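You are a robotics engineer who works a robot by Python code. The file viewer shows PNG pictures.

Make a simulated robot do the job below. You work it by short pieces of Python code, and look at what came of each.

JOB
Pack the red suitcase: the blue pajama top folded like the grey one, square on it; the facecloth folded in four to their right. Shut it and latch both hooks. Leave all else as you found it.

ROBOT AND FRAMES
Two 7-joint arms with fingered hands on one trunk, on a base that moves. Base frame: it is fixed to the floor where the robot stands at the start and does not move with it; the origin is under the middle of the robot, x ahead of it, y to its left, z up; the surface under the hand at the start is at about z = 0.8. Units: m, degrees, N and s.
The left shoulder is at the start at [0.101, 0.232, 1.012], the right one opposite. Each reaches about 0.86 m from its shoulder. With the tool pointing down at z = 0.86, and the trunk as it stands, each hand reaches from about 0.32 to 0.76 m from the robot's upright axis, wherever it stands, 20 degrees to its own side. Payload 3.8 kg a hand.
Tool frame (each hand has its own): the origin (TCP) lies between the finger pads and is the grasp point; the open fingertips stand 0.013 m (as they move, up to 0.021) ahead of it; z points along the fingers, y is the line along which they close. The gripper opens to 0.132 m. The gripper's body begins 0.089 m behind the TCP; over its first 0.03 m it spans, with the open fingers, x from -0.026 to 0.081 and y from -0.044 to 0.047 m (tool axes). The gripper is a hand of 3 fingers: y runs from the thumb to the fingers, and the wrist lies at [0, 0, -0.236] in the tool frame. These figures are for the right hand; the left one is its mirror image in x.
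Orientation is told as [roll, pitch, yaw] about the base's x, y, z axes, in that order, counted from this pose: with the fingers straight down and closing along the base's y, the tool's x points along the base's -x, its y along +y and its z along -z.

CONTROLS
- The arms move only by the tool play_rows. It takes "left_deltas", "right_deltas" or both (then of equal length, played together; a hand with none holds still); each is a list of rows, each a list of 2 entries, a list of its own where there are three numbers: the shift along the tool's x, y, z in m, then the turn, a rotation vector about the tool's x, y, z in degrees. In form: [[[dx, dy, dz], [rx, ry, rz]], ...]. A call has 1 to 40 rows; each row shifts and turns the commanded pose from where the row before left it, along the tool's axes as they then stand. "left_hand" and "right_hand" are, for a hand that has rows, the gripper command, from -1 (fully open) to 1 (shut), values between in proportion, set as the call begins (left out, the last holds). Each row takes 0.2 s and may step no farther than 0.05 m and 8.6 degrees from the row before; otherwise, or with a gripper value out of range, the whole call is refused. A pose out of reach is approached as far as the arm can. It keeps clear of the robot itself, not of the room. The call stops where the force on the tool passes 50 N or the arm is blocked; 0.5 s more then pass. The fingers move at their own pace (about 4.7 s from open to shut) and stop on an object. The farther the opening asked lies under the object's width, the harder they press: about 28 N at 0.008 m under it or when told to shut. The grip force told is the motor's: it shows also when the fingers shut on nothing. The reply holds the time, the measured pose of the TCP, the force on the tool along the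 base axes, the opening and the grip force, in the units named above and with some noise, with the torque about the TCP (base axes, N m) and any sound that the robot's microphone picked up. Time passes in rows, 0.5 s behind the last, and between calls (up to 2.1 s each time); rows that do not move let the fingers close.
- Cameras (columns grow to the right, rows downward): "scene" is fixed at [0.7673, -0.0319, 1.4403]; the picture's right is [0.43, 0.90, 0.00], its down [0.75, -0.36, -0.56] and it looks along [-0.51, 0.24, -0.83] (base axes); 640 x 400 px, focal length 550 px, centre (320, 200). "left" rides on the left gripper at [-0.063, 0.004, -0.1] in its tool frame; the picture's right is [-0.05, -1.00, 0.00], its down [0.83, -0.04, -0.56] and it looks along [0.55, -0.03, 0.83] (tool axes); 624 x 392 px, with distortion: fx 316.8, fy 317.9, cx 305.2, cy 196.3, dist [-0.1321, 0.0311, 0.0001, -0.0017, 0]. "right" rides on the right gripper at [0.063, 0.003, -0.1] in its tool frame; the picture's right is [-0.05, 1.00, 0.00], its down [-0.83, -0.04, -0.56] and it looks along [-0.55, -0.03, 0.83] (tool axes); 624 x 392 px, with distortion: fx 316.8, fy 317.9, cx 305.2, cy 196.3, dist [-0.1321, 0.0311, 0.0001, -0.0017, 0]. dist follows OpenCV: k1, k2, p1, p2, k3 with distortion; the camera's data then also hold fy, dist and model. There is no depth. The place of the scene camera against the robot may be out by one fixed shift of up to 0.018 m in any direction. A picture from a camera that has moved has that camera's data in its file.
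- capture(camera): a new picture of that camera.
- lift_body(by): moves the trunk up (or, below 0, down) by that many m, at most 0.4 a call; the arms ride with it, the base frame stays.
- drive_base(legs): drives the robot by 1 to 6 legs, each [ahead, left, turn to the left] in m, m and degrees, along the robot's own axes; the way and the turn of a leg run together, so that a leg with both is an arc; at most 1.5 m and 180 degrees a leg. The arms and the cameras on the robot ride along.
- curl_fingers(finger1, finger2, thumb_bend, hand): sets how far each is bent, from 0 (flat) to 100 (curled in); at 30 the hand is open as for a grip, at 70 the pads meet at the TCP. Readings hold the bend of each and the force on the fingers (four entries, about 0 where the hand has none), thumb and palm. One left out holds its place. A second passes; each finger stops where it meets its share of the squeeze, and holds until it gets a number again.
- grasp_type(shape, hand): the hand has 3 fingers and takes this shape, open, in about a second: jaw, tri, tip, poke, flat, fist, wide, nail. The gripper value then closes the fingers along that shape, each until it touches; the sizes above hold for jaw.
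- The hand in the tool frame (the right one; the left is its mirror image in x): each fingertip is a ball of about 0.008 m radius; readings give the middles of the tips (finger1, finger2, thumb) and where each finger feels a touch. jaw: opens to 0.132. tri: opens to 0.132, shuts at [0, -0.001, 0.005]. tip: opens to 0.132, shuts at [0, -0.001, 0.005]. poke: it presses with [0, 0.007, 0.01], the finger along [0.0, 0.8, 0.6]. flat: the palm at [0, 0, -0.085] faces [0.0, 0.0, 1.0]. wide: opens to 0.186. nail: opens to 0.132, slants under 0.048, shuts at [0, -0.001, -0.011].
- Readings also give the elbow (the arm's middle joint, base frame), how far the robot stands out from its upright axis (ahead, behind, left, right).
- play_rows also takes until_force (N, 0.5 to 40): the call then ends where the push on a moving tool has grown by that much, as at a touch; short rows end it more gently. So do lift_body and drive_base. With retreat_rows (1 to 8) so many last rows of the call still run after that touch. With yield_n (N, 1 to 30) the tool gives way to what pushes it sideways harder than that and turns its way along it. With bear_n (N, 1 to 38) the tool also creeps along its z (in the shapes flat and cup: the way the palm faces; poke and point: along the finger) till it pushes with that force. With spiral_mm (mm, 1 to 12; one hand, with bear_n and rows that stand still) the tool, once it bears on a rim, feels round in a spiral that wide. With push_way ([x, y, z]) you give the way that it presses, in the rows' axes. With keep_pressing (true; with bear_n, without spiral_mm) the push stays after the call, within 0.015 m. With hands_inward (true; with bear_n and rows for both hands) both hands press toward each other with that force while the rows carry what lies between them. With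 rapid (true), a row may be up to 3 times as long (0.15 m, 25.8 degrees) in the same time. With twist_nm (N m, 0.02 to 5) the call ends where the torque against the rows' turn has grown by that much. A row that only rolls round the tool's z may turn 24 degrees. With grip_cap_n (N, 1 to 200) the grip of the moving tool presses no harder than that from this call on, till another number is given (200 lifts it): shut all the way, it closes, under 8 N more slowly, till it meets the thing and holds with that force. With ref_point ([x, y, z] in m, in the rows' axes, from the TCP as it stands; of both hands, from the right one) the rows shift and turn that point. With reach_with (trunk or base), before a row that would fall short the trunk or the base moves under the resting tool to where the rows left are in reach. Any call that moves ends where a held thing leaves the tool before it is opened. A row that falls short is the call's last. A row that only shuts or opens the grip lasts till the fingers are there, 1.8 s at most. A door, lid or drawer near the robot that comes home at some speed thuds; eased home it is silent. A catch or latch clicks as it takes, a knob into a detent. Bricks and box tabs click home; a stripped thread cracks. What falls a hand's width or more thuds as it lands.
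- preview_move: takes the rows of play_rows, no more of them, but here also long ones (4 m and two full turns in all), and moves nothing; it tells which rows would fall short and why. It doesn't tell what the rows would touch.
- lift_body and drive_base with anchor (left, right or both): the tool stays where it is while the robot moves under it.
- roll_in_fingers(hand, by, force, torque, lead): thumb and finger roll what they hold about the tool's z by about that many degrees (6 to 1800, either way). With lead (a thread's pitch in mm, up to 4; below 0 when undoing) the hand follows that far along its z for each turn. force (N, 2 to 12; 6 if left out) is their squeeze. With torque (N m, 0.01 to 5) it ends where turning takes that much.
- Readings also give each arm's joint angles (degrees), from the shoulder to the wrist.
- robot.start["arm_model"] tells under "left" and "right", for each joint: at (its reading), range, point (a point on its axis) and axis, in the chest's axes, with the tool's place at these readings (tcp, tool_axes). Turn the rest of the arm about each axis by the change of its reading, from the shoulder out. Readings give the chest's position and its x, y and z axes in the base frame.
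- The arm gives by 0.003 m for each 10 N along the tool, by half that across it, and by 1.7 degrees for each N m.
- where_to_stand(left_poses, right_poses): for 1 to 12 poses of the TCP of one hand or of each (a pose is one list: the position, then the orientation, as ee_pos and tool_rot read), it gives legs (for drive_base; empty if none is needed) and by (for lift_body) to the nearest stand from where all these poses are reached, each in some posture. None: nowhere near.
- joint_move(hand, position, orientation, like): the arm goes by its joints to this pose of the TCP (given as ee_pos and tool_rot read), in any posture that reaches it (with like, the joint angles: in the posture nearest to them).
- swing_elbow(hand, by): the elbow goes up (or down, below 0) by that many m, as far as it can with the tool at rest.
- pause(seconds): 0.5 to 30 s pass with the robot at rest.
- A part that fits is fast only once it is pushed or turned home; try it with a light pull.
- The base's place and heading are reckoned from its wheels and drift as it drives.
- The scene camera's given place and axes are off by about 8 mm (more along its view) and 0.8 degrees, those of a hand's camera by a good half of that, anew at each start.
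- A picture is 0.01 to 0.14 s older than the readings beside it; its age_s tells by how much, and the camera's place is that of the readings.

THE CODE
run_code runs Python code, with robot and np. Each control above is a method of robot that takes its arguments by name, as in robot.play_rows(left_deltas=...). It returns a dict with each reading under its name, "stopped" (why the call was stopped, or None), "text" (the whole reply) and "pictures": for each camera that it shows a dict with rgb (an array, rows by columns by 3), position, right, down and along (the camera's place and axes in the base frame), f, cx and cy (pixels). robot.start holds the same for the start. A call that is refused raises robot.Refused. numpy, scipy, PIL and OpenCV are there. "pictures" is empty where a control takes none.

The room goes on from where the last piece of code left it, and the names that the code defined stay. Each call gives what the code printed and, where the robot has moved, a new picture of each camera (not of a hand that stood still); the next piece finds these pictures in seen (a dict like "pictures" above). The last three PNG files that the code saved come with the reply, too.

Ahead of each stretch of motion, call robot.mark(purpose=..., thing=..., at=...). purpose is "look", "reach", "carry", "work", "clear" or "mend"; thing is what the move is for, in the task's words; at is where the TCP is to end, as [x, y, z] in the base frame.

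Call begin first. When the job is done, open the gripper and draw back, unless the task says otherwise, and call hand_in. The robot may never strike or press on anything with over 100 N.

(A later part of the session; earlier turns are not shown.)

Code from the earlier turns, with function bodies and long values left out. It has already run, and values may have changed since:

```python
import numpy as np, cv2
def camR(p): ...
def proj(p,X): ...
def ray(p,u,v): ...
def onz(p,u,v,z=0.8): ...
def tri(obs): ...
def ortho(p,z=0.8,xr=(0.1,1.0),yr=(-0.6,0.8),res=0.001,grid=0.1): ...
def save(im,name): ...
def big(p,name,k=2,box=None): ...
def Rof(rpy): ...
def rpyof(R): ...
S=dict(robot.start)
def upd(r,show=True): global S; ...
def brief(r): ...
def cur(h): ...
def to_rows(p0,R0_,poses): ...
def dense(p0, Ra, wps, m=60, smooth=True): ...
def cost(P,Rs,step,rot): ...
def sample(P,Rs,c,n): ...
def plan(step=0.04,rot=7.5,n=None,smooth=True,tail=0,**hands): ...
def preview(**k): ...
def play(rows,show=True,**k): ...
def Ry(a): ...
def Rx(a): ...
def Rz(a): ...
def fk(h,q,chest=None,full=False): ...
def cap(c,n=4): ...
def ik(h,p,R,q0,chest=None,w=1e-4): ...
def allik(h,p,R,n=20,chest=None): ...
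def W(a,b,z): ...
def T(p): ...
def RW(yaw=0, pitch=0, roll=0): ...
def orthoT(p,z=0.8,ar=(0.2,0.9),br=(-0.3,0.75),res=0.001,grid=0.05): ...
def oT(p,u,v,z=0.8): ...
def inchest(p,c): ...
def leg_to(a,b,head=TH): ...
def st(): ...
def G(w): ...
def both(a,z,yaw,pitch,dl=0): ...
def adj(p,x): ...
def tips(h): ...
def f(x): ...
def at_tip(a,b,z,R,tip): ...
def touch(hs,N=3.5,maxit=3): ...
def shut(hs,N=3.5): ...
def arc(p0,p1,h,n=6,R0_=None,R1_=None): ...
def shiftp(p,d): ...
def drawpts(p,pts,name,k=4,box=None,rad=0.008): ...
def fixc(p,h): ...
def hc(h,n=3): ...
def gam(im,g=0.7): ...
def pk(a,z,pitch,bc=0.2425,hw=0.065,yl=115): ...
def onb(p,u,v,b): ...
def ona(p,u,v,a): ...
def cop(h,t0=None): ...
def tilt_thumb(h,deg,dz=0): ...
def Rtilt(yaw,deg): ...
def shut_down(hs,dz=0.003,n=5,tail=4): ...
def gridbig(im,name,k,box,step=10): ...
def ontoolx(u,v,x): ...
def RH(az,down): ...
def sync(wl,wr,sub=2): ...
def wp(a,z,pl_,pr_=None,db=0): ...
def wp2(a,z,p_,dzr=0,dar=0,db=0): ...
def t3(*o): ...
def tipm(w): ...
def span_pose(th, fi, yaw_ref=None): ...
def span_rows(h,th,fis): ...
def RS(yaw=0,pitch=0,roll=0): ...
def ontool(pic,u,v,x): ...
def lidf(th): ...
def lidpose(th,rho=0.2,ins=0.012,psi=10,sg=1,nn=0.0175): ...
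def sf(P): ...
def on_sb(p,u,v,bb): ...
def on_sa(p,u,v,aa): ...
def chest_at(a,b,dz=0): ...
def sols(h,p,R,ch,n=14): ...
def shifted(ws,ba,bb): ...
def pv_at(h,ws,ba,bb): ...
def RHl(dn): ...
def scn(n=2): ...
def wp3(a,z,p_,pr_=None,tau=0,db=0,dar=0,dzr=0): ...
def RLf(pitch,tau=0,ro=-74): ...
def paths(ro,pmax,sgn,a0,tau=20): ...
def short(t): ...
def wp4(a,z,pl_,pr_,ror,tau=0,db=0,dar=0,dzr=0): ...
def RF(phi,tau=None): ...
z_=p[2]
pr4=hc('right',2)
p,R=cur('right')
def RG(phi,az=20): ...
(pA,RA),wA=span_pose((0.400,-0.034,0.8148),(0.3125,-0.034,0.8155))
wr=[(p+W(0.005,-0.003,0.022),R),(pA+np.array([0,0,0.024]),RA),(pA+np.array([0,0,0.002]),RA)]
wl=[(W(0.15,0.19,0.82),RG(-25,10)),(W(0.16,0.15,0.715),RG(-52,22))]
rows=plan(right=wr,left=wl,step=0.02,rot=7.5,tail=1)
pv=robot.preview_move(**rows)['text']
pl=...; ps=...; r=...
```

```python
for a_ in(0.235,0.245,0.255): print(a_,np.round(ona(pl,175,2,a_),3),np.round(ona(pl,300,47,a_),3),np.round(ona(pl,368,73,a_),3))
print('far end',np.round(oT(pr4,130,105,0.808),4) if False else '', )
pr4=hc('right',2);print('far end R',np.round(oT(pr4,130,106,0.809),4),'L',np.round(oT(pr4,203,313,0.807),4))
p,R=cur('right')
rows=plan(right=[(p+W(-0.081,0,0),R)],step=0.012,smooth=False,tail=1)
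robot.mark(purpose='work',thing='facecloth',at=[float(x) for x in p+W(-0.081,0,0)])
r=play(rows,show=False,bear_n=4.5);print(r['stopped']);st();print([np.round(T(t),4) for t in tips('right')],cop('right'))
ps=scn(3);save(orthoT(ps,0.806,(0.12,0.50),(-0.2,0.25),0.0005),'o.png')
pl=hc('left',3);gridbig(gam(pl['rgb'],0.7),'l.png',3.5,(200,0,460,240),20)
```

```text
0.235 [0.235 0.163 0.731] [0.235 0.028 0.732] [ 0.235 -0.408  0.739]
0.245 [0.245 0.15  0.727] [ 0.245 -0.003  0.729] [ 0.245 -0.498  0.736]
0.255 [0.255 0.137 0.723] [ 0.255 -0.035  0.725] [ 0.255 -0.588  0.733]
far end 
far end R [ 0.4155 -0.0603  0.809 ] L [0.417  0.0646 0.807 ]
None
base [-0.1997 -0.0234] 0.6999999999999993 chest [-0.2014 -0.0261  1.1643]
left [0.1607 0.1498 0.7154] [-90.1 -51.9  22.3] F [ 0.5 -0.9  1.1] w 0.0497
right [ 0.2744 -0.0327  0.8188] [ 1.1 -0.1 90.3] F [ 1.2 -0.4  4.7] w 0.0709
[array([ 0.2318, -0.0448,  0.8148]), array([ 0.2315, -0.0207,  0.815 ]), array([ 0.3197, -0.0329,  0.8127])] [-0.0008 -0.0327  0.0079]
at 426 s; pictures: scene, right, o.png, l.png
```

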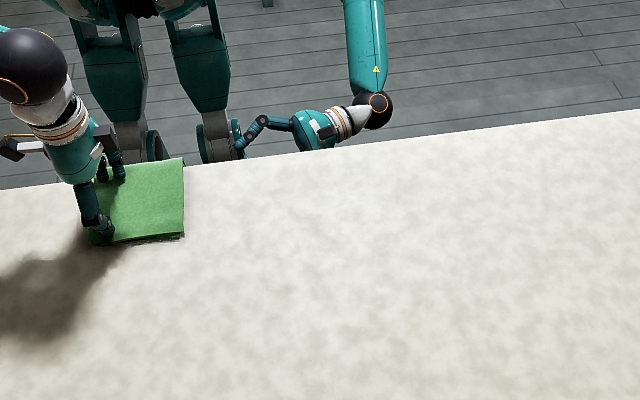

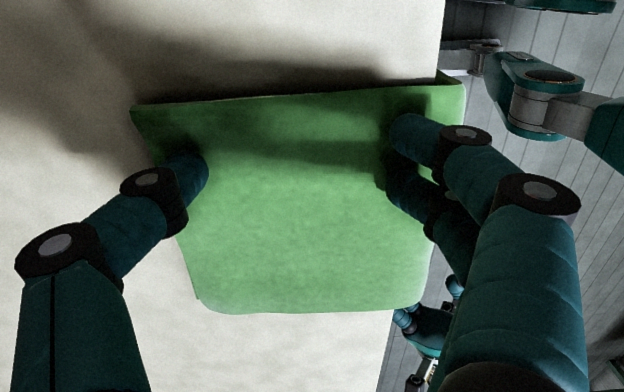

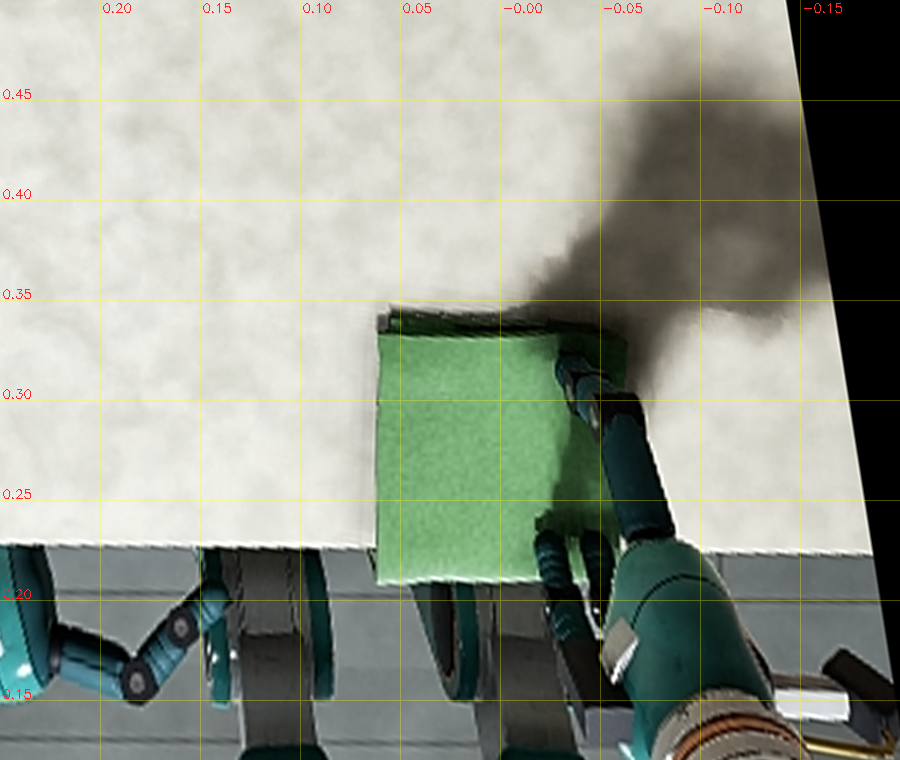

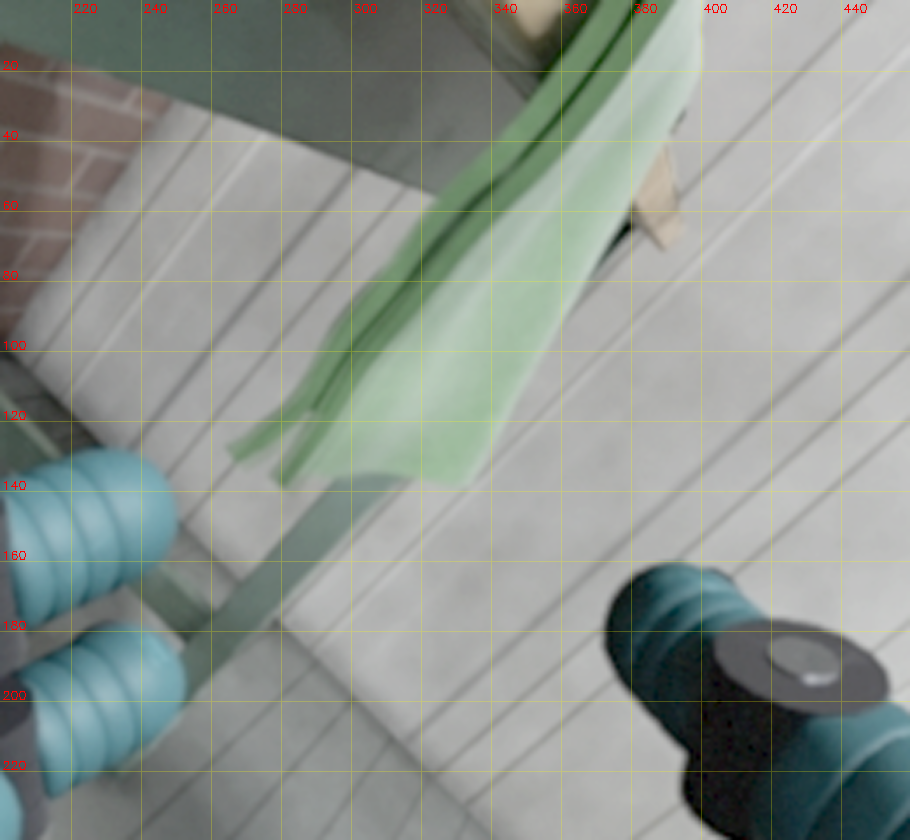

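```python
print('corners',np.round(onb(pl,265,129,0.06),4),np.round(onb(pl,281,138,0.06),4),'tube end',np.round(onb(pl,333,138,-0.06),4),'mid',np.round(onb(pl,310,136,0.0),4))
import itertools
BOX=[np.array(c) for c in itertools.product((-0.083,-0.05),(-0.018,0.022),(-0.125,-0.085))]+[np.array([0.047*np.cos(t),0.047*np.sin(t),z]) for t in np.linspace(0,6.28,13) for z in(-0.09,-0.14,-0.2)]+[np.array([x,y,z]) for x in(-0.022,0.022) for y,z in((0.06,-0.05),(-0.062,-0.048),(0.05,-0.02))]
def clear_tbl(p_,R_):
    P=np.array([T(p_+R_@c) for c in BOX]);m=9
    for a,b,z in P:
        for (a0_,z0,z1) in((0.222,0.781,0.801),(0.238,0.727,0.781)):
            m=min(m,np.hypot(max(0,a0_-a),max(0,z0-z,z-z1)))
    return round(m,4)
for az in(22,30,38):
    for ph in(-52,-62):
        R_=RG(ph,az);p_=W(0.208,0.025,0.706)
        print(az,ph,clear_tbl(p_,R_),short(robot.preview_move(**plan(left=[(W(0.2,0.09,0.706),R_),(p_,R_)]))['text']))
```

```text
corners [0.2081 0.06   0.6819] [0.1959 0.06   0.6856] tube end [ 0.1769 -0.06    0.6813] mid [0.189  0.     0.6831]
22 -52 0.0 ok
22 -62 0.0077 left hand would fall short: row 4 (row 4: joint 7 at its end (1 is at the shoulder); short by 0.022 m and 1.0 degrees; another posture of the arm reac
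30 -52 0.0132 ok
30 -62 0.0134 left hand would fall short: row 3, 4 (row 3: joint 7 at its end (1 is at the shoulder); short by 0.007 m and 0.0 degrees; another posture of the arm r
38 -52 0.0263 ok
38 -62 0.0236 left hand would fall short: row 3, 4, 5 (row 3: joint 7 at its end (1 is at the shoulder); short by 0.003 m and 1.0 degrees; another posture of the ar
at 426 s; pictures: scene
```

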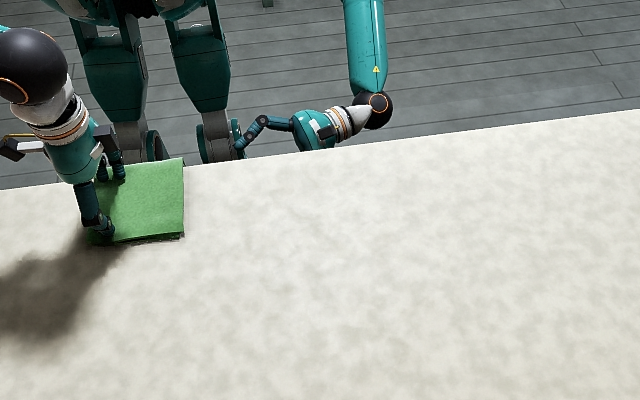

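```python
import inspect
st()
```

```text
base [-0.1997 -0.0234] 0.6999999999999993 chest [-0.2014 -0.0261  1.1643]
left [0.1607 0.1498 0.7154] [-90.1 -51.9  22.3] F [ 0.5 -0.9  1.1] w 0.0497
right [ 0.2744 -0.0327  0.8188] [ 1.1 -0.1 90.3] F [ 1.2 -0.4  4.7] w 0.0709
at 426 s; pictures: none, as the robot has not moved
```

```python
pl=hc('left');pr=hc('right');ps=scn()
big(gam(pl['rgb'],0.7),'l.png',2);big(gam(pr['rgb'],0.7),'r.png',2);big(ps,'s.png',2)
print(np.array(BOX))
print(S['left_joints'] if 'left_joints' in S else [k for k in S])
for phi in(-52,-30,0,30,60,90,120,150,165):
    R=RF(phi);print(phi,'x',T(R[:,0]).round(2),'y',T(R[:,1]).round(2),'z',T(R[:,2]).round(2))
R=RG(-52,34);print('x',T(R[:,0]).round(2),'y',T(R[:,1]).round(2),'z',T(R[:,2]).round(2))
```

```text
[[-0.083  -0.018  -0.125 ]
 [-0.083  -0.018  -0.085 ]
 [-0.083   0.022  -0.125 ]
 [-0.083   0.022  -0.085 ]
 [-0.05   -0.018  -0.125 ]
 [-0.05   -0.018  -0.085 ]
 [-0.05    0.022  -0.125 ]
 [-0.05    0.022  -0.085 ]
 [ 0.047   0.     -0.09  ]
 [ 0.047   0.     -0.14  ]
 [ 0.047   0.     -0.2   ]
 [ 0.0407  0.0235 -0.09  ]
 [ 0.0407  0.0235 -0.14  ]
 [ 0.0407  0.0235 -0.2   ]
 [ 0.0235  0.0407 -0.09  ]
 [ 0.0235  0.0407 -0.14  ]
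 [ 0.0235  0.0407 -0.2   ]
 [ 0.      0.047  -0.09  ]
 [ 0.      0.047  -0.14  ]
 [ 0.      0.047  -0.2   ]
 [-0.0235  0.0407 -0.09  ]
 [-0.0235  0.0407 -0.14  ]
 [-0.0235  0.0407 -0.2   ]
 [-0.0407  0.0236 -0.09  ]
 [-0.0407  0.0236 -0.14  ]
 [-0.0407  0.0236 -0.2   ]
 [-0.047   0.0001 -0.09  ]
 [-0.047   0.0001 -0.14  ]
 [-0.047   0.0001 -0.2   ]
 [-0.0407 -0.0234 -0.09  ]
 [-0.0407 -0.0234 -0.14  ]
 [-0.0407 -0.0234 -0.2   ]
 [-0.0236 -0.0407 -0.09  ]
 [-0.0236 -0.0407 -0.14  ]
 [-0.0236 -0.0407 -0.2   ]
 [-0.0001 -0.047  -0.09  ]
 [-0.0001 -0.047  -0.14  ]
 [-0.0001 -0.047  -0.2   ]
 [ 0.0234 -0.0408 -0.09  ]
 [ 0.0234 -0.0408 -0.14  ]
 [ 0.0234 -0.0408 -0.2   ]
 [ 0.0406 -0.0236 -0.09  ]
 [ 0.0406 -0.0236 -0.14  ]
 [ 0.0406 -0.0236 -0.2   ]
 [ 0.047  -0.0001 -0.09  ]
 [ 0.047  -0.0001 -0.14  ]
 [ 0.047  -0.0001 -0.2   ]
 [-0.022   0.06   -0.05  ]
 [-0.022  -0.062  -0.048 ]
 [-0.022   0.05   -0.02  ]
 [ 0.022   0.06   -0.05  ]
 [ 0.022  -0.062  -0.048 ]
 [ 0.022   0.05   -0.02  ]]
['stopped', 'text', 'clock', 'left_ee_pos', 'left_tool_rot', 'left_contact_force', 'left_wrist_torque', 'left_width', 'left_gripper_force', 'left_shape', 'left_bend', 'left_finger forces', 'left_fingertips', 'left_joint angles', 'left_elbow', 'right_ee_pos', 'right_tool_rot', 'right_contact_force', 'right_wrist_torque', 'right_width', 'right_gripper_force', 'right_shape', 'right_bend', 'right_finger forces', 'right_fingertips', 'right_joint angles', 'right_elbow', 'trunk travel left (down, up)', 'robot x, y, heading', 'stands out', 'chest position', 'chest axes', 'pictures', 'arm_model', "right joints allow a turn about the tool's z of", "left joints allow a turn about the tool's z of", 'left_mean force', 'right_mean force', 'stopped in row 3 (right hand)', 'left hand out of reach, approached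 as far as the arm can', 'right_touch', 'stopped in row 7 (right hand)']
-52 x [-0.62  0.13 -0.78] y [ 0.79  0.1  -0.61] z [ 0.   -0.99 -0.17]
-30 x [-0.87  0.14 -0.48] y [ 0.5   0.24 -0.83] z [ 0.   -0.96 -0.28]
0 x [-1. -0. -0.] y [-0.    0.34 -0.94] z [ 0.   -0.94 -0.34]
30 x [-0.87 -0.14  0.48] y [-0.5   0.24 -0.83] z [ 0.   -0.96 -0.28]
60 x [-0.5  -0.11  0.86] y [-0.87  0.06 -0.5 ] z [ 0.   -0.99 -0.12]
90 x [-0. -0.  1.] y [-1. -0. -0.] z [-0. -1. -0.]
120 x [ 0.5  -0.11  0.86] y [-0.87 -0.06  0.5 ] z [-0.   -0.99 -0.12]
150 x [ 0.87 -0.14  0.48] y [-0.5  -0.24  0.83] z [-0.   -0.96 -0.28]
165 x [ 0.97 -0.08  0.24] y [-0.26 -0.31  0.91] z [-0.   -0.95 -0.33]
x [-0.51 -0.34 -0.79] y [ 0.65  0.44 -0.62] z [ 0.56 -0.83  0.  ]
at 426 s; pictures: l.png, r.png, s.png
```

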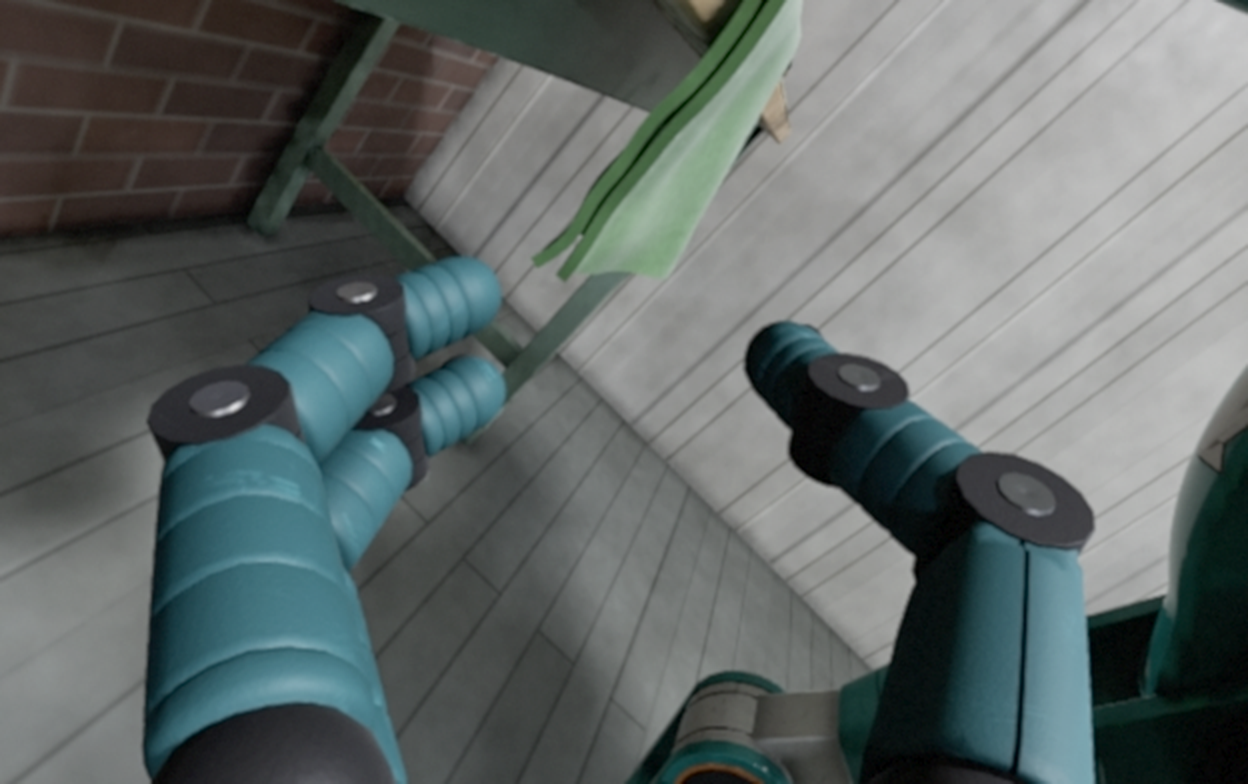

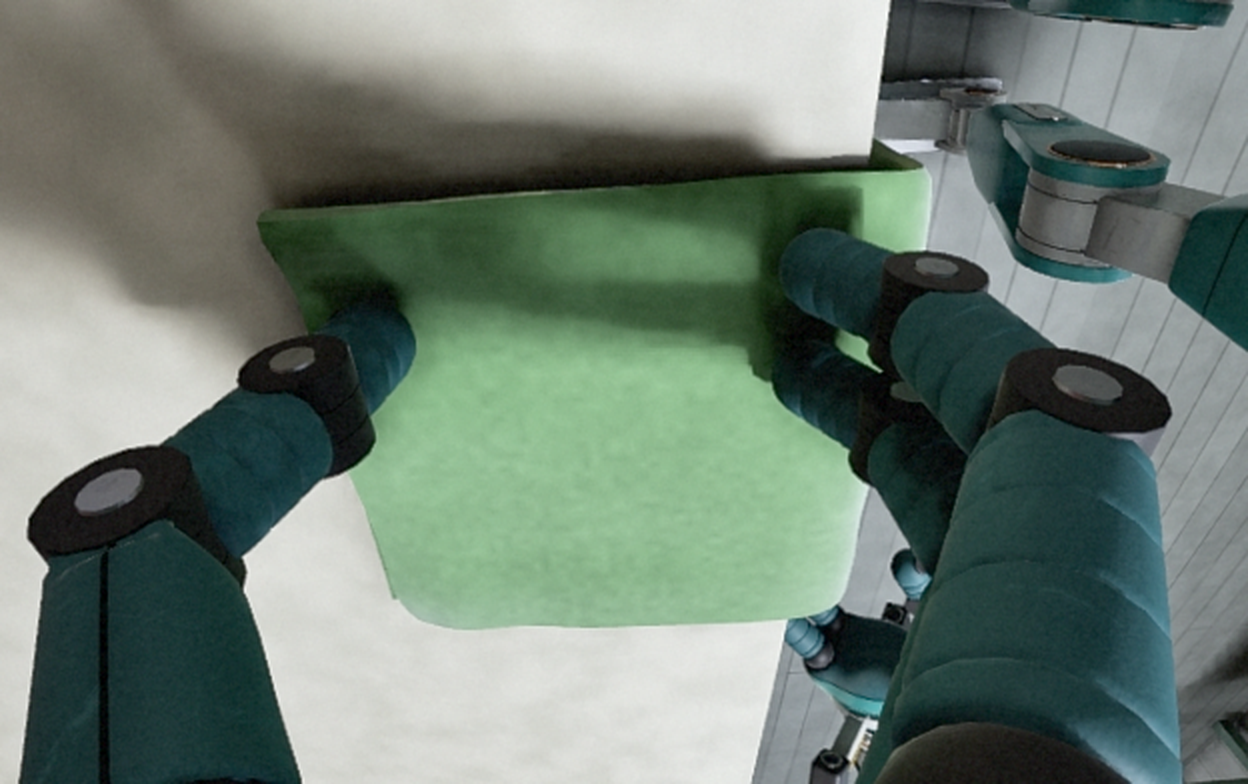

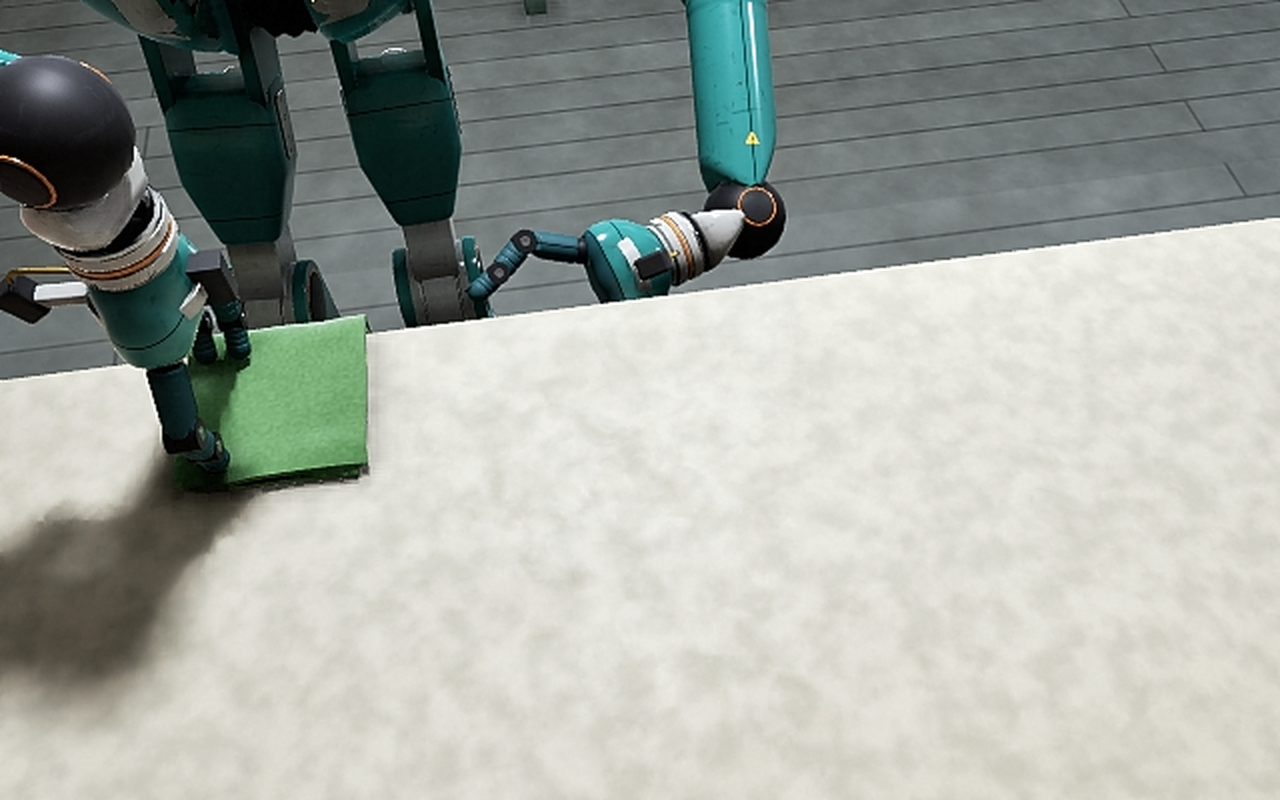

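```python
def arc(th,r=0.098,b=0.006): return W(0.217-r*np.cos(np.radians(th)),b,0.805+r*np.sin(np.radians(th)))
ent=[(W(0.187,0.095,0.704),RG(-52,32)),(W(0.194,0.040,0.704),RG(-52,34)),(W(0.180,0.018,0.711),RG(-51,27)),(arc(-50,0.096),RG(-46,16))]
sw=[(arc(t),RG(t,az)) for t,az in((-25,8),(0,3),(30,0),(55,0))]
sw2=[(arc(90,0.102),RF(88)),(W(0.272,0.006,0.878),RF(128)),(W(0.312,0.006,0.84),RF(162))]
p,R=cur('left');P,Rs=dense(p,R,ent+sw+sw2,smooth=True)
cl=[clear_tbl(P[i],Rs[i] if not hasattr(Rs[i],'as_matrix') else Rs[i].as_matrix()) for i in range(0,len(P),max(1,len(P)//40))]
print(len(P),cl)
rows=plan(left=ent+sw+sw2,step=0.06,rot=15,smooth=False);print(len(rows['left_deltas']))
print(robot.preview_move(**rows)['text'][:600])
print(S['left_joint angles'])
```

```text
716 [np.float64(0.0331), np.float64(0.0325), np.float64(0.0333), np.float64(0.0321), np.float64(0.0288), np.float64(0.0246), np.float64(0.021), np.float64(0.0196), np.float64(0.0194), np.float64(0.0199), np.float64(0.0211), np.float64(0.0213), np.float64(0.021), np.float64(0.0217), np.float64(0.0232), np.float64(0.024), np.float64(0.0237), np.float64(0.0242), np.float64(0.0254), np.float64(0.0274), np.float64(0.0276), np.float64(0.0264), np.float64(0.0258), np.float64(0.026), np.float64(0.0257), np.float64(0.024), np.float64(0.0226), np.float64(0.0221), np.float64(0.0223), np.float64(0.0228), np.float64(0.021), np.float64(0.0178), np.float64(0.0156), np.float64(0.0143), np.float64(0.0139), np.float64(0.0143), np.float64(0.0153), np.float64(0.0158), np.float64(0.016), np.float64(0.009), np.float64(0.0028), np.float64(0.0), np.float64(0.0)]
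18
every row is in reach
left fingertips at the last pose, as now bent (base frame): [[0.277, -0.086, 0.865], [0.298, -0.095, 0.872], [0.313, -0.075, 0.809]]
[6.6, 30.2, -12.9, 73.2, -46.0, 66.8, -172.2]
at 426 s; pictures: scene
```

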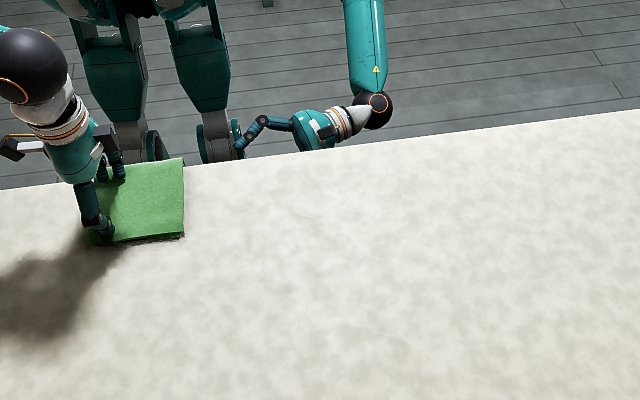

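```python
robot.mark(purpose='reach',thing='facecloth (hanging end)',at=list(ent[-1][0]))
r=play(plan(left=ent,step=0.018,rot=5),left_hand=G(0.044))
st()
pl=hc('left');pr=hc('right');ps=scn()
big(gam(pl['rgb'],0.7),'l.png',2);big(ps,'s.png',4,(40,90,300,260))
```

```text
t 428.7 stopped: None
  left [0.1506, -0.0364, 0.7317] [-89.9, -46.4, 0.2] F [0.2, -0.9, 0.7] w 0.0434 g 0.0 q [9.6, 21.5, -22.1, 82.6, -57.9, 55.2, -159.0]
  right [0.2547, -0.1055, 0.819] [1.3, -0.1, 74.6] F [-0.5, -0.2, 5.3] w 0.0707 g 0.2 q [81.3, 27.5, -67.6, 82.3, 73.4, -88.8, -110.6]
   left joints allow a turn about the tool's z of: [20.0, -360.0]
base [-0.1997 -0.0234] 0.6999999999999993 chest [-0.2011 -0.0261  1.1638]
left [0.1548 0.0057 0.7317] [-89.9 -46.4  15.9] F [ 0.4 -0.8  0.7] w 0.0434
right [ 0.2737 -0.0326  0.819 ] [ 1.3 -0.1 90.3] F [-0.4 -0.3  5.3] w 0.0707
at 429 s; pictures: scene, left, l.png, s.png
```

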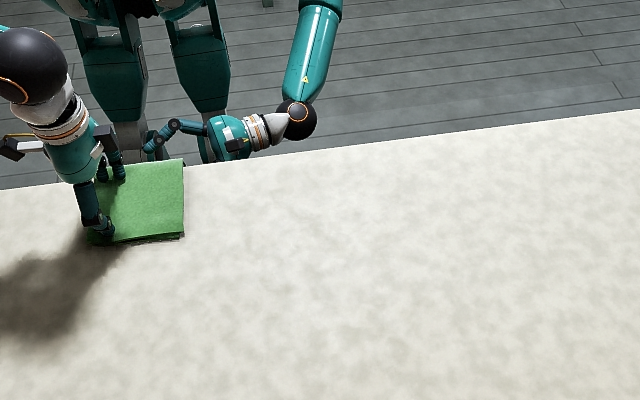

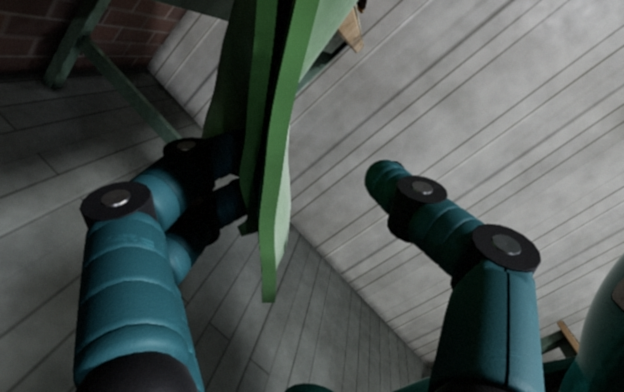

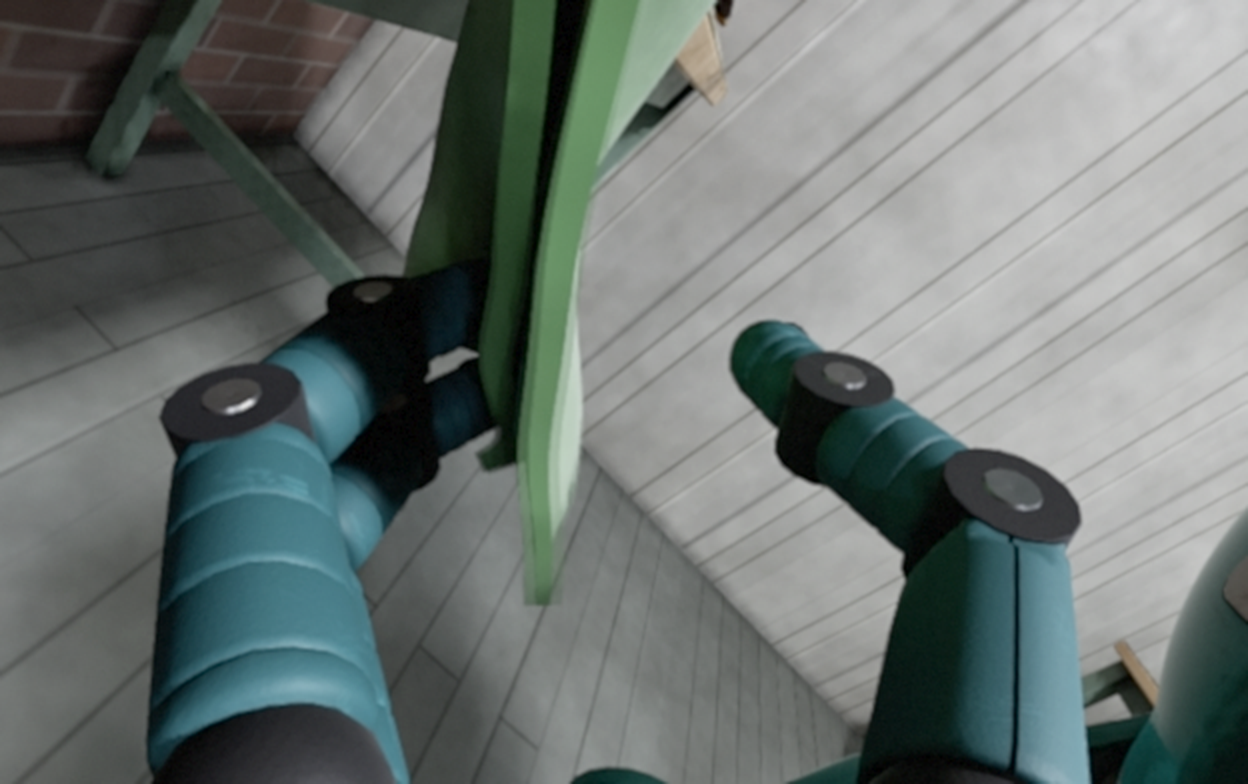

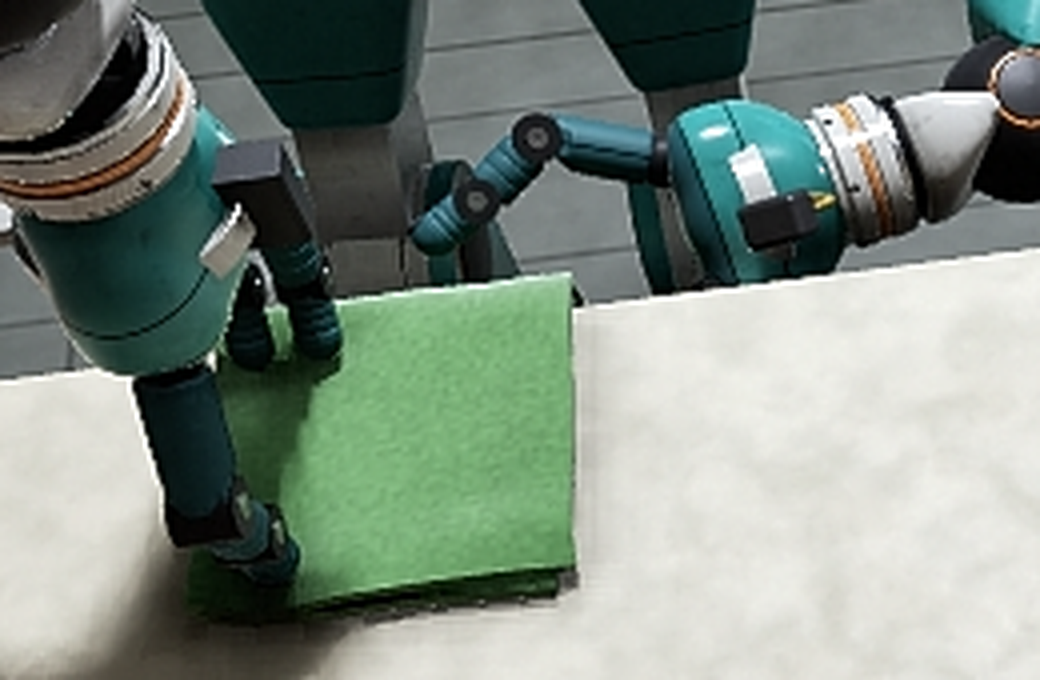

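```python
p,R=cur('left')
def tl(x): return (R.T@(W(*x)-p)).round(4)
for n,(u,v),b in(('outer corner',(269,301),0.06),('inner?',(250,213),0.06),('inner edge',(249,175),0.06),('outer top',(306,2),0.06),('inner top',(266,2),0.06),('blob',(243,232),-0.06),('blob',(243,232),0.06)):
    x=onb(pl,u,v,b);print(n,x.round(3),tl(x))
print(S['left_fingertips'])
pl=hc('left',5)
im=gam(pl['rgb'],0.5)
big(im,'l.png',6,(190,110,350,320))
big(gam(pr['rgb'],0.7),'r.png',4,(360,40,624,392))
```

```text
outer corner [0.148 0.06  0.724] [-0.0003  0.0111 -0.0541]
inner? [0.166 0.06  0.737] [-0.0217  0.0151 -0.0491]
inner edge [0.172 0.06  0.743] [-0.0297  0.0152 -0.0475]
outer top [0.186 0.06  0.771] [-0.0599  0.0057 -0.0435]
inner top [0.191 0.06  0.766] [-0.0595  0.0122 -0.0422]
blob [ 0.148 -0.06   0.647] [0.0779 0.0403 0.0614]
blob [0.164 0.06  0.733] [-0.0171  0.0167 -0.0496]
[[-0.0116, 0.0287, 0.0052], [0.0123, 0.0302, 0.0048], [-0.0002, -0.031, 0.0033]]
at 429 s; pictures: l.png, r.png
```

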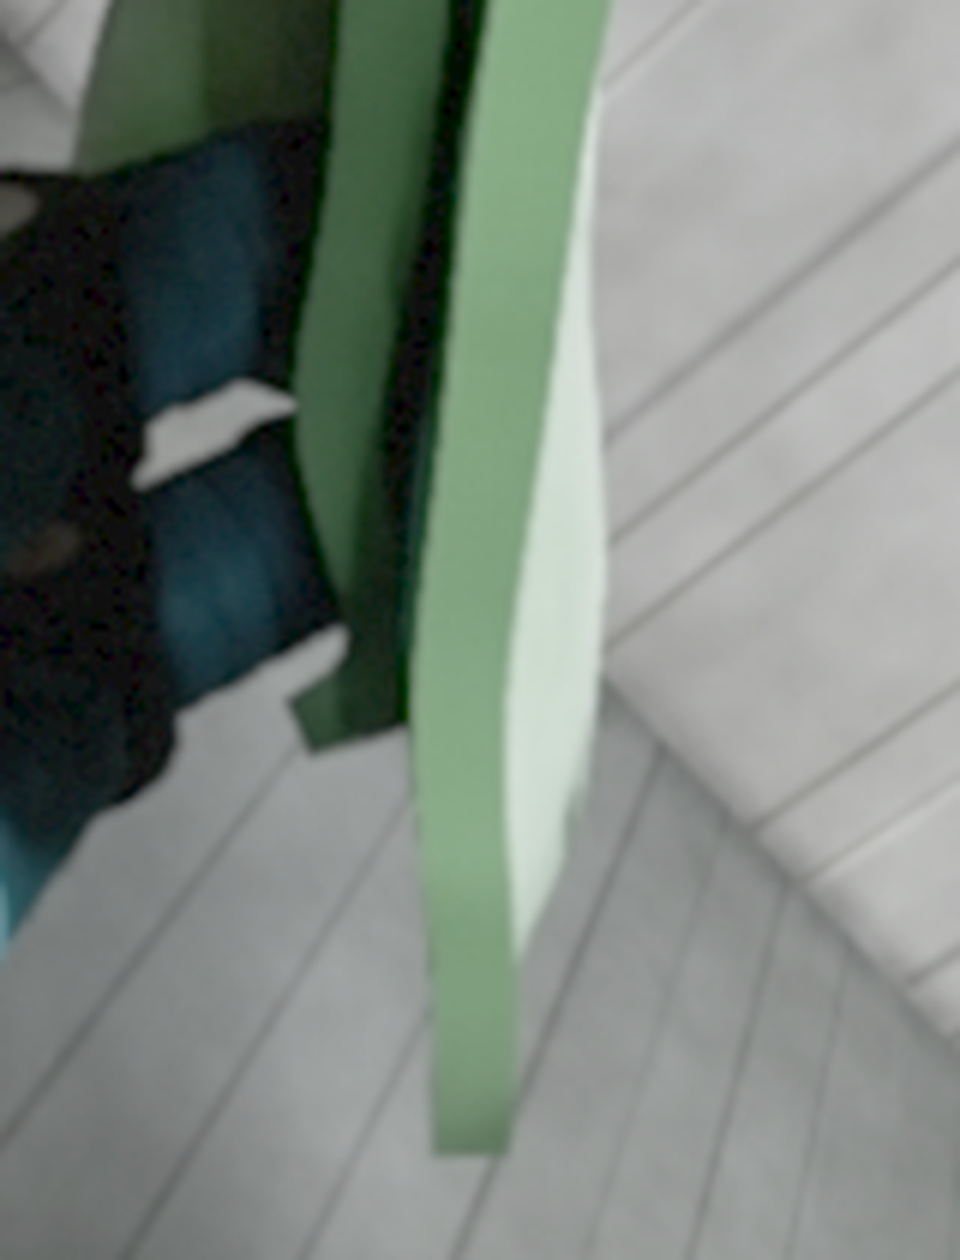

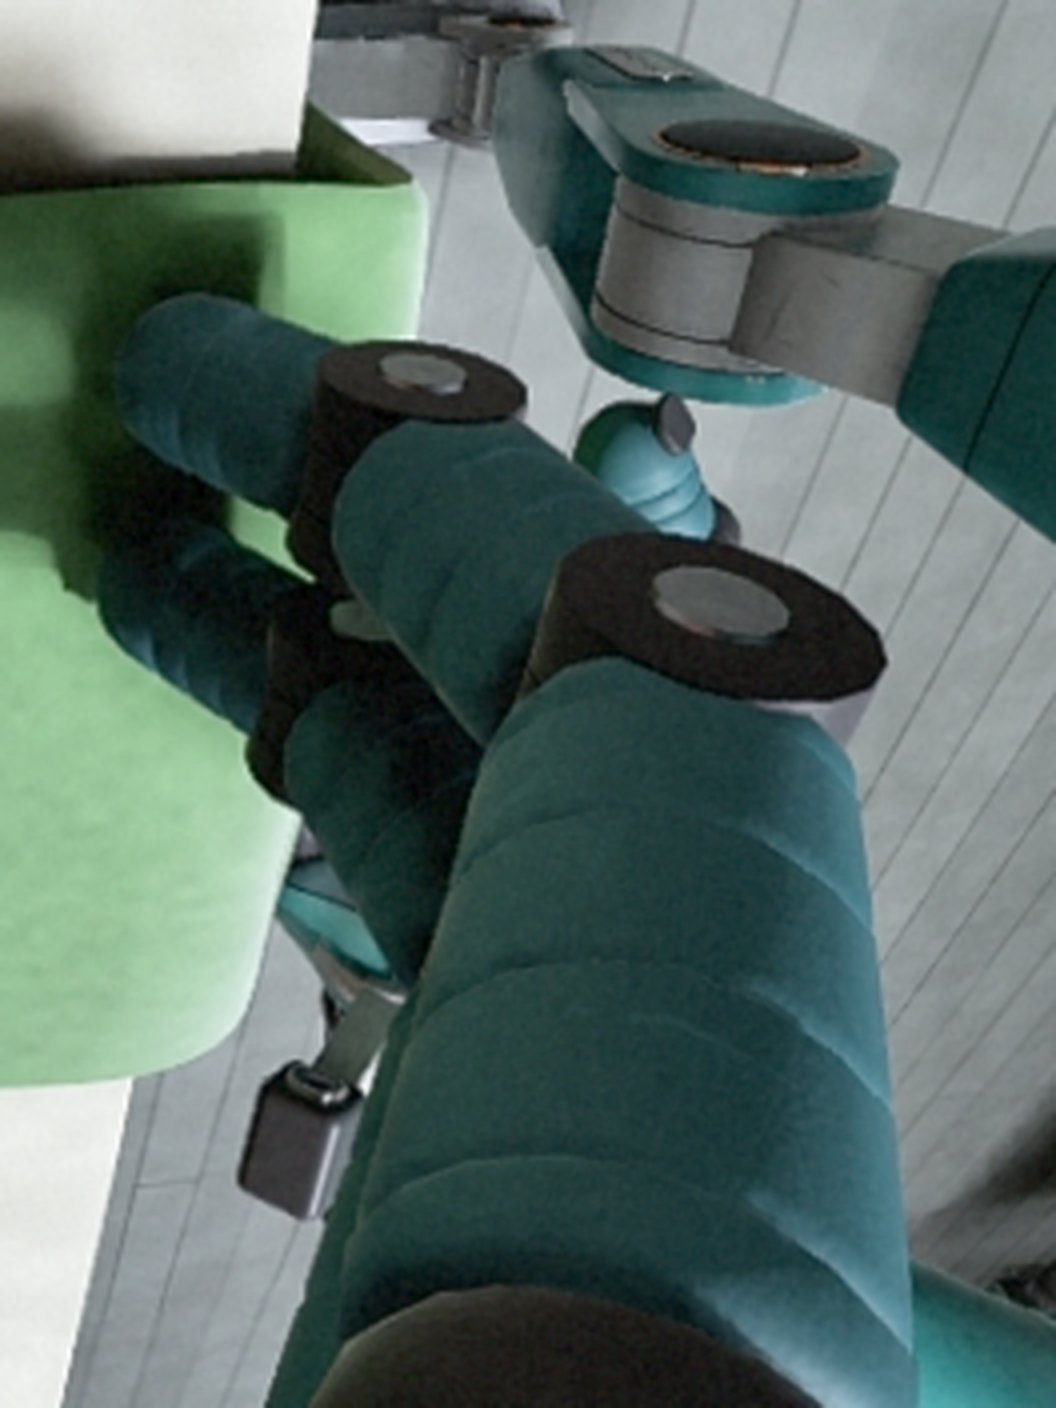

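```python
for f in (RF,RG,tilt_thumb,span_pose):
    print('#####',f.__name__)
    print(''.join(inspect.findsource(f)[0])[:2500])
```

```text
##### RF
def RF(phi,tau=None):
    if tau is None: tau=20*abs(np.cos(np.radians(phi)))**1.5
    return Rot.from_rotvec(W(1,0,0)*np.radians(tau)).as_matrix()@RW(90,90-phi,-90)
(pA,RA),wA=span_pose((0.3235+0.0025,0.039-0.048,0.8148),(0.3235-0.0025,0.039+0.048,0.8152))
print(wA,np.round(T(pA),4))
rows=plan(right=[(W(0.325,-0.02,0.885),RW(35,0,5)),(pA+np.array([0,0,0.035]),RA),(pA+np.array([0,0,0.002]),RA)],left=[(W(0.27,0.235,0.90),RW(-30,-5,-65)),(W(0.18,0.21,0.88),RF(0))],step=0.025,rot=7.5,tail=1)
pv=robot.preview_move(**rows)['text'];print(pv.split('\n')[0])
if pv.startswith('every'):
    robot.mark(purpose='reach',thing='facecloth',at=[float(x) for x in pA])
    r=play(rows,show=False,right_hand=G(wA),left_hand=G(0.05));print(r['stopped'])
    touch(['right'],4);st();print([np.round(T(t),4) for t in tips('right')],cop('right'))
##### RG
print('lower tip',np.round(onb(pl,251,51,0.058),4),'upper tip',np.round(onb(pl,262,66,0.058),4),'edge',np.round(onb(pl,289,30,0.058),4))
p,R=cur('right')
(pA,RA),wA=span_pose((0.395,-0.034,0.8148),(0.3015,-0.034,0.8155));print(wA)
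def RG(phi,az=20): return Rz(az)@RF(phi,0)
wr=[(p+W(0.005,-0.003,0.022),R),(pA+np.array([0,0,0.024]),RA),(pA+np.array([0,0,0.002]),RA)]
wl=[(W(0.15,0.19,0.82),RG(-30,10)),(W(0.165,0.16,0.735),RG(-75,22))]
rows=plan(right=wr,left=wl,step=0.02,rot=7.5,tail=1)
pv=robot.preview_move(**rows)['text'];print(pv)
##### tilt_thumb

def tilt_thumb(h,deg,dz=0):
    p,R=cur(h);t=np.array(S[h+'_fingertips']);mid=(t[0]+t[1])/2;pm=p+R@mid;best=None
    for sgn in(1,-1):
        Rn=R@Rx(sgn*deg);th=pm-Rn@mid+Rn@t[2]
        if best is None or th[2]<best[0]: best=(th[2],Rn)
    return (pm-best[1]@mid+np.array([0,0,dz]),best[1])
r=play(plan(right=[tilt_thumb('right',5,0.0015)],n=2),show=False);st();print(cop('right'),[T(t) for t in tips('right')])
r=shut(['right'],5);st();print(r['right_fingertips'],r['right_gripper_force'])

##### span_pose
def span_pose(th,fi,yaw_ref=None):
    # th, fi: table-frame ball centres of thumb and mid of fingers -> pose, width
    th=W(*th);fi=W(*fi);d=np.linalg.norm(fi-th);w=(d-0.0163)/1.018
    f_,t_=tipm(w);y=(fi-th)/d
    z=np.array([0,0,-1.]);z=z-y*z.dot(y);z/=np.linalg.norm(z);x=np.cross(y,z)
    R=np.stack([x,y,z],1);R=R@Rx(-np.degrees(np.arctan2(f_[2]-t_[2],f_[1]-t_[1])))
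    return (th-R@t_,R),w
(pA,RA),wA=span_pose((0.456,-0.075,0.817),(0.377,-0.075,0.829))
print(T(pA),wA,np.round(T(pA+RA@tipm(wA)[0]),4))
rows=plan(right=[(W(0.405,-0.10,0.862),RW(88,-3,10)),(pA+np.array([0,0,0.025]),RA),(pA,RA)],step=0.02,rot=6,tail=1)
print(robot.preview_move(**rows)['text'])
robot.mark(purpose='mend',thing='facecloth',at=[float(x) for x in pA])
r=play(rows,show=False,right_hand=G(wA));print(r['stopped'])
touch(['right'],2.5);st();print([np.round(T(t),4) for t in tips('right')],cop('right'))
at 429 s; pictures: none, as the robot has not moved
```

```python
wl=[(W(0.180,0.023,0.711),RG(-51,27)),(W(0.198,0.033,0.708),RG(-52,34))]
print([clear_tbl(*w) for w in wl])
robot.mark(purpose='mend',thing='facecloth (hanging end)',at=list(wl[-1][0]))
r=play(plan(left=wl,step=0.015,rot=5,tail=1),show=False);print(r['stopped'])
st()
pl=hc('left',4)
big(gam(pl['rgb'],0.55),'l.png',2)
```

```text
[np.float64(0.027), np.float64(0.0258)]
None
base [-0.1997 -0.0234] 0.6999999999999993 chest [-0.2009 -0.026   1.1637]
left [0.1984 0.0332 0.7074] [-90.2 -51.7  33.9] F [ 0.5 -0.5  0.9] w 0.0434
right [ 0.2737 -0.0328  0.8183] [ 1.3 -0.1 90.3] F [-0.1  0.1  3.8] w 0.0695
at 431 s; pictures: scene, left, l.png
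```

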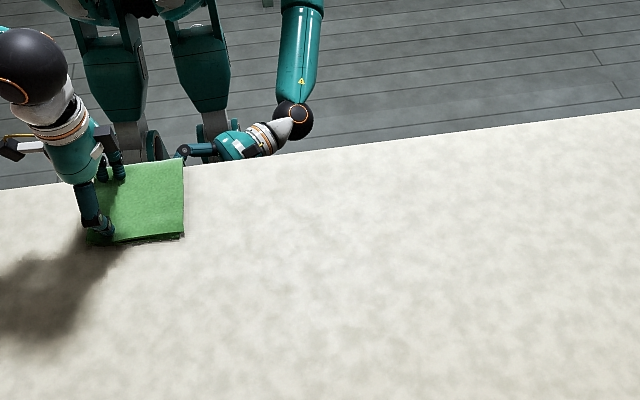

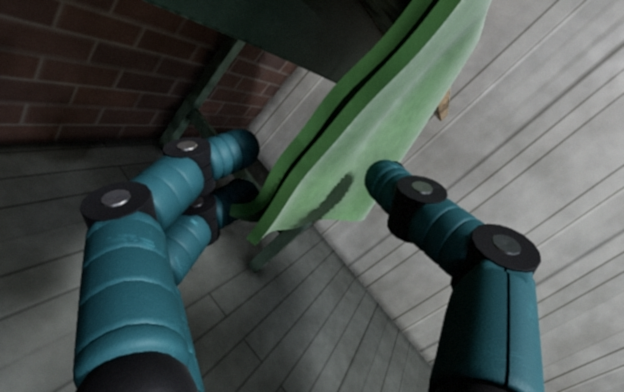

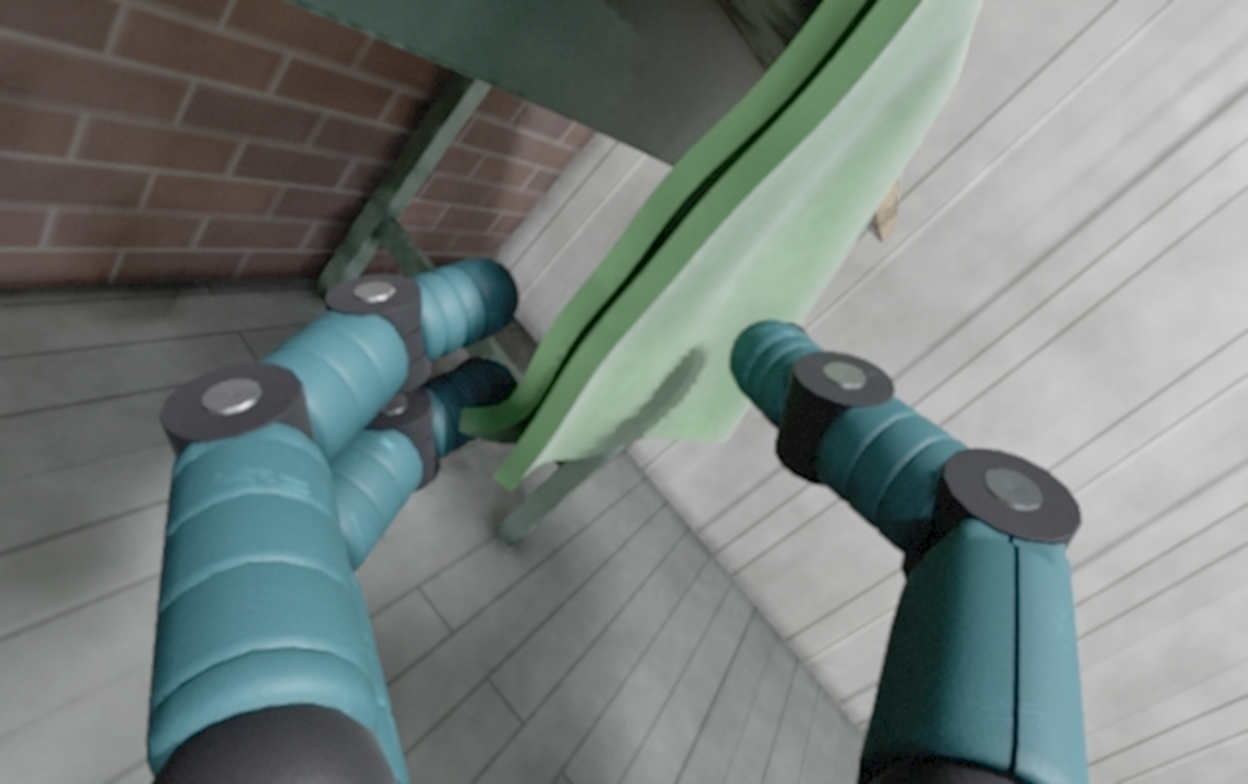

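```python
print(onb(pl,253,240,0.06).round(3),onb(pl,362,220,-0.06).round(3),onb(pl,320,221,0.0).round(3))
wl=[(W(0.196,0.020,0.7055),RG(-52,33))]
print([clear_tbl(*w) for w in wl])
robot.mark(purpose='reach',thing='facecloth (hanging end)',at=list(wl[-1][0]))
r=play(plan(left=wl,n=3,tail=7),show=False,left_hand=1,grip_cap_n=10);print(r['stopped'])
st();print(S['left_fingertips'],S['left_gripper_force'],S['left_finger forces'])
pl=hc('left',4)
big(gam(pl['rgb'],0.55),'l.png',2)
```

```text
[0.193 0.06  0.691] [ 0.175 -0.06   0.68 ] [0.188 0.    0.684]
[np.float64(0.0279)]
None
base [-0.1997 -0.0234] 0.6999999999999993 chest [-0.201  -0.0261  1.1637]
left [0.1956 0.0203 0.7054] [-89.6 -52.1  32.8] F [ 0.3 -0.2  1. ] w 0.0
right [ 0.2736 -0.0327  0.8187] [ 1.3 -0.1 90.3] F [-0.7 -0.2  4.3] w 0.0698
[[-0.0119, 0.006, 0.0067], [0.0122, 0.009, 0.0059], [0.0003, -0.0117, 0.0056]] 7.6 [0.0, 0.0, 0.0, 0.0, 0.1, 0.0]
at 433 s; pictures: scene, left, l.png
```

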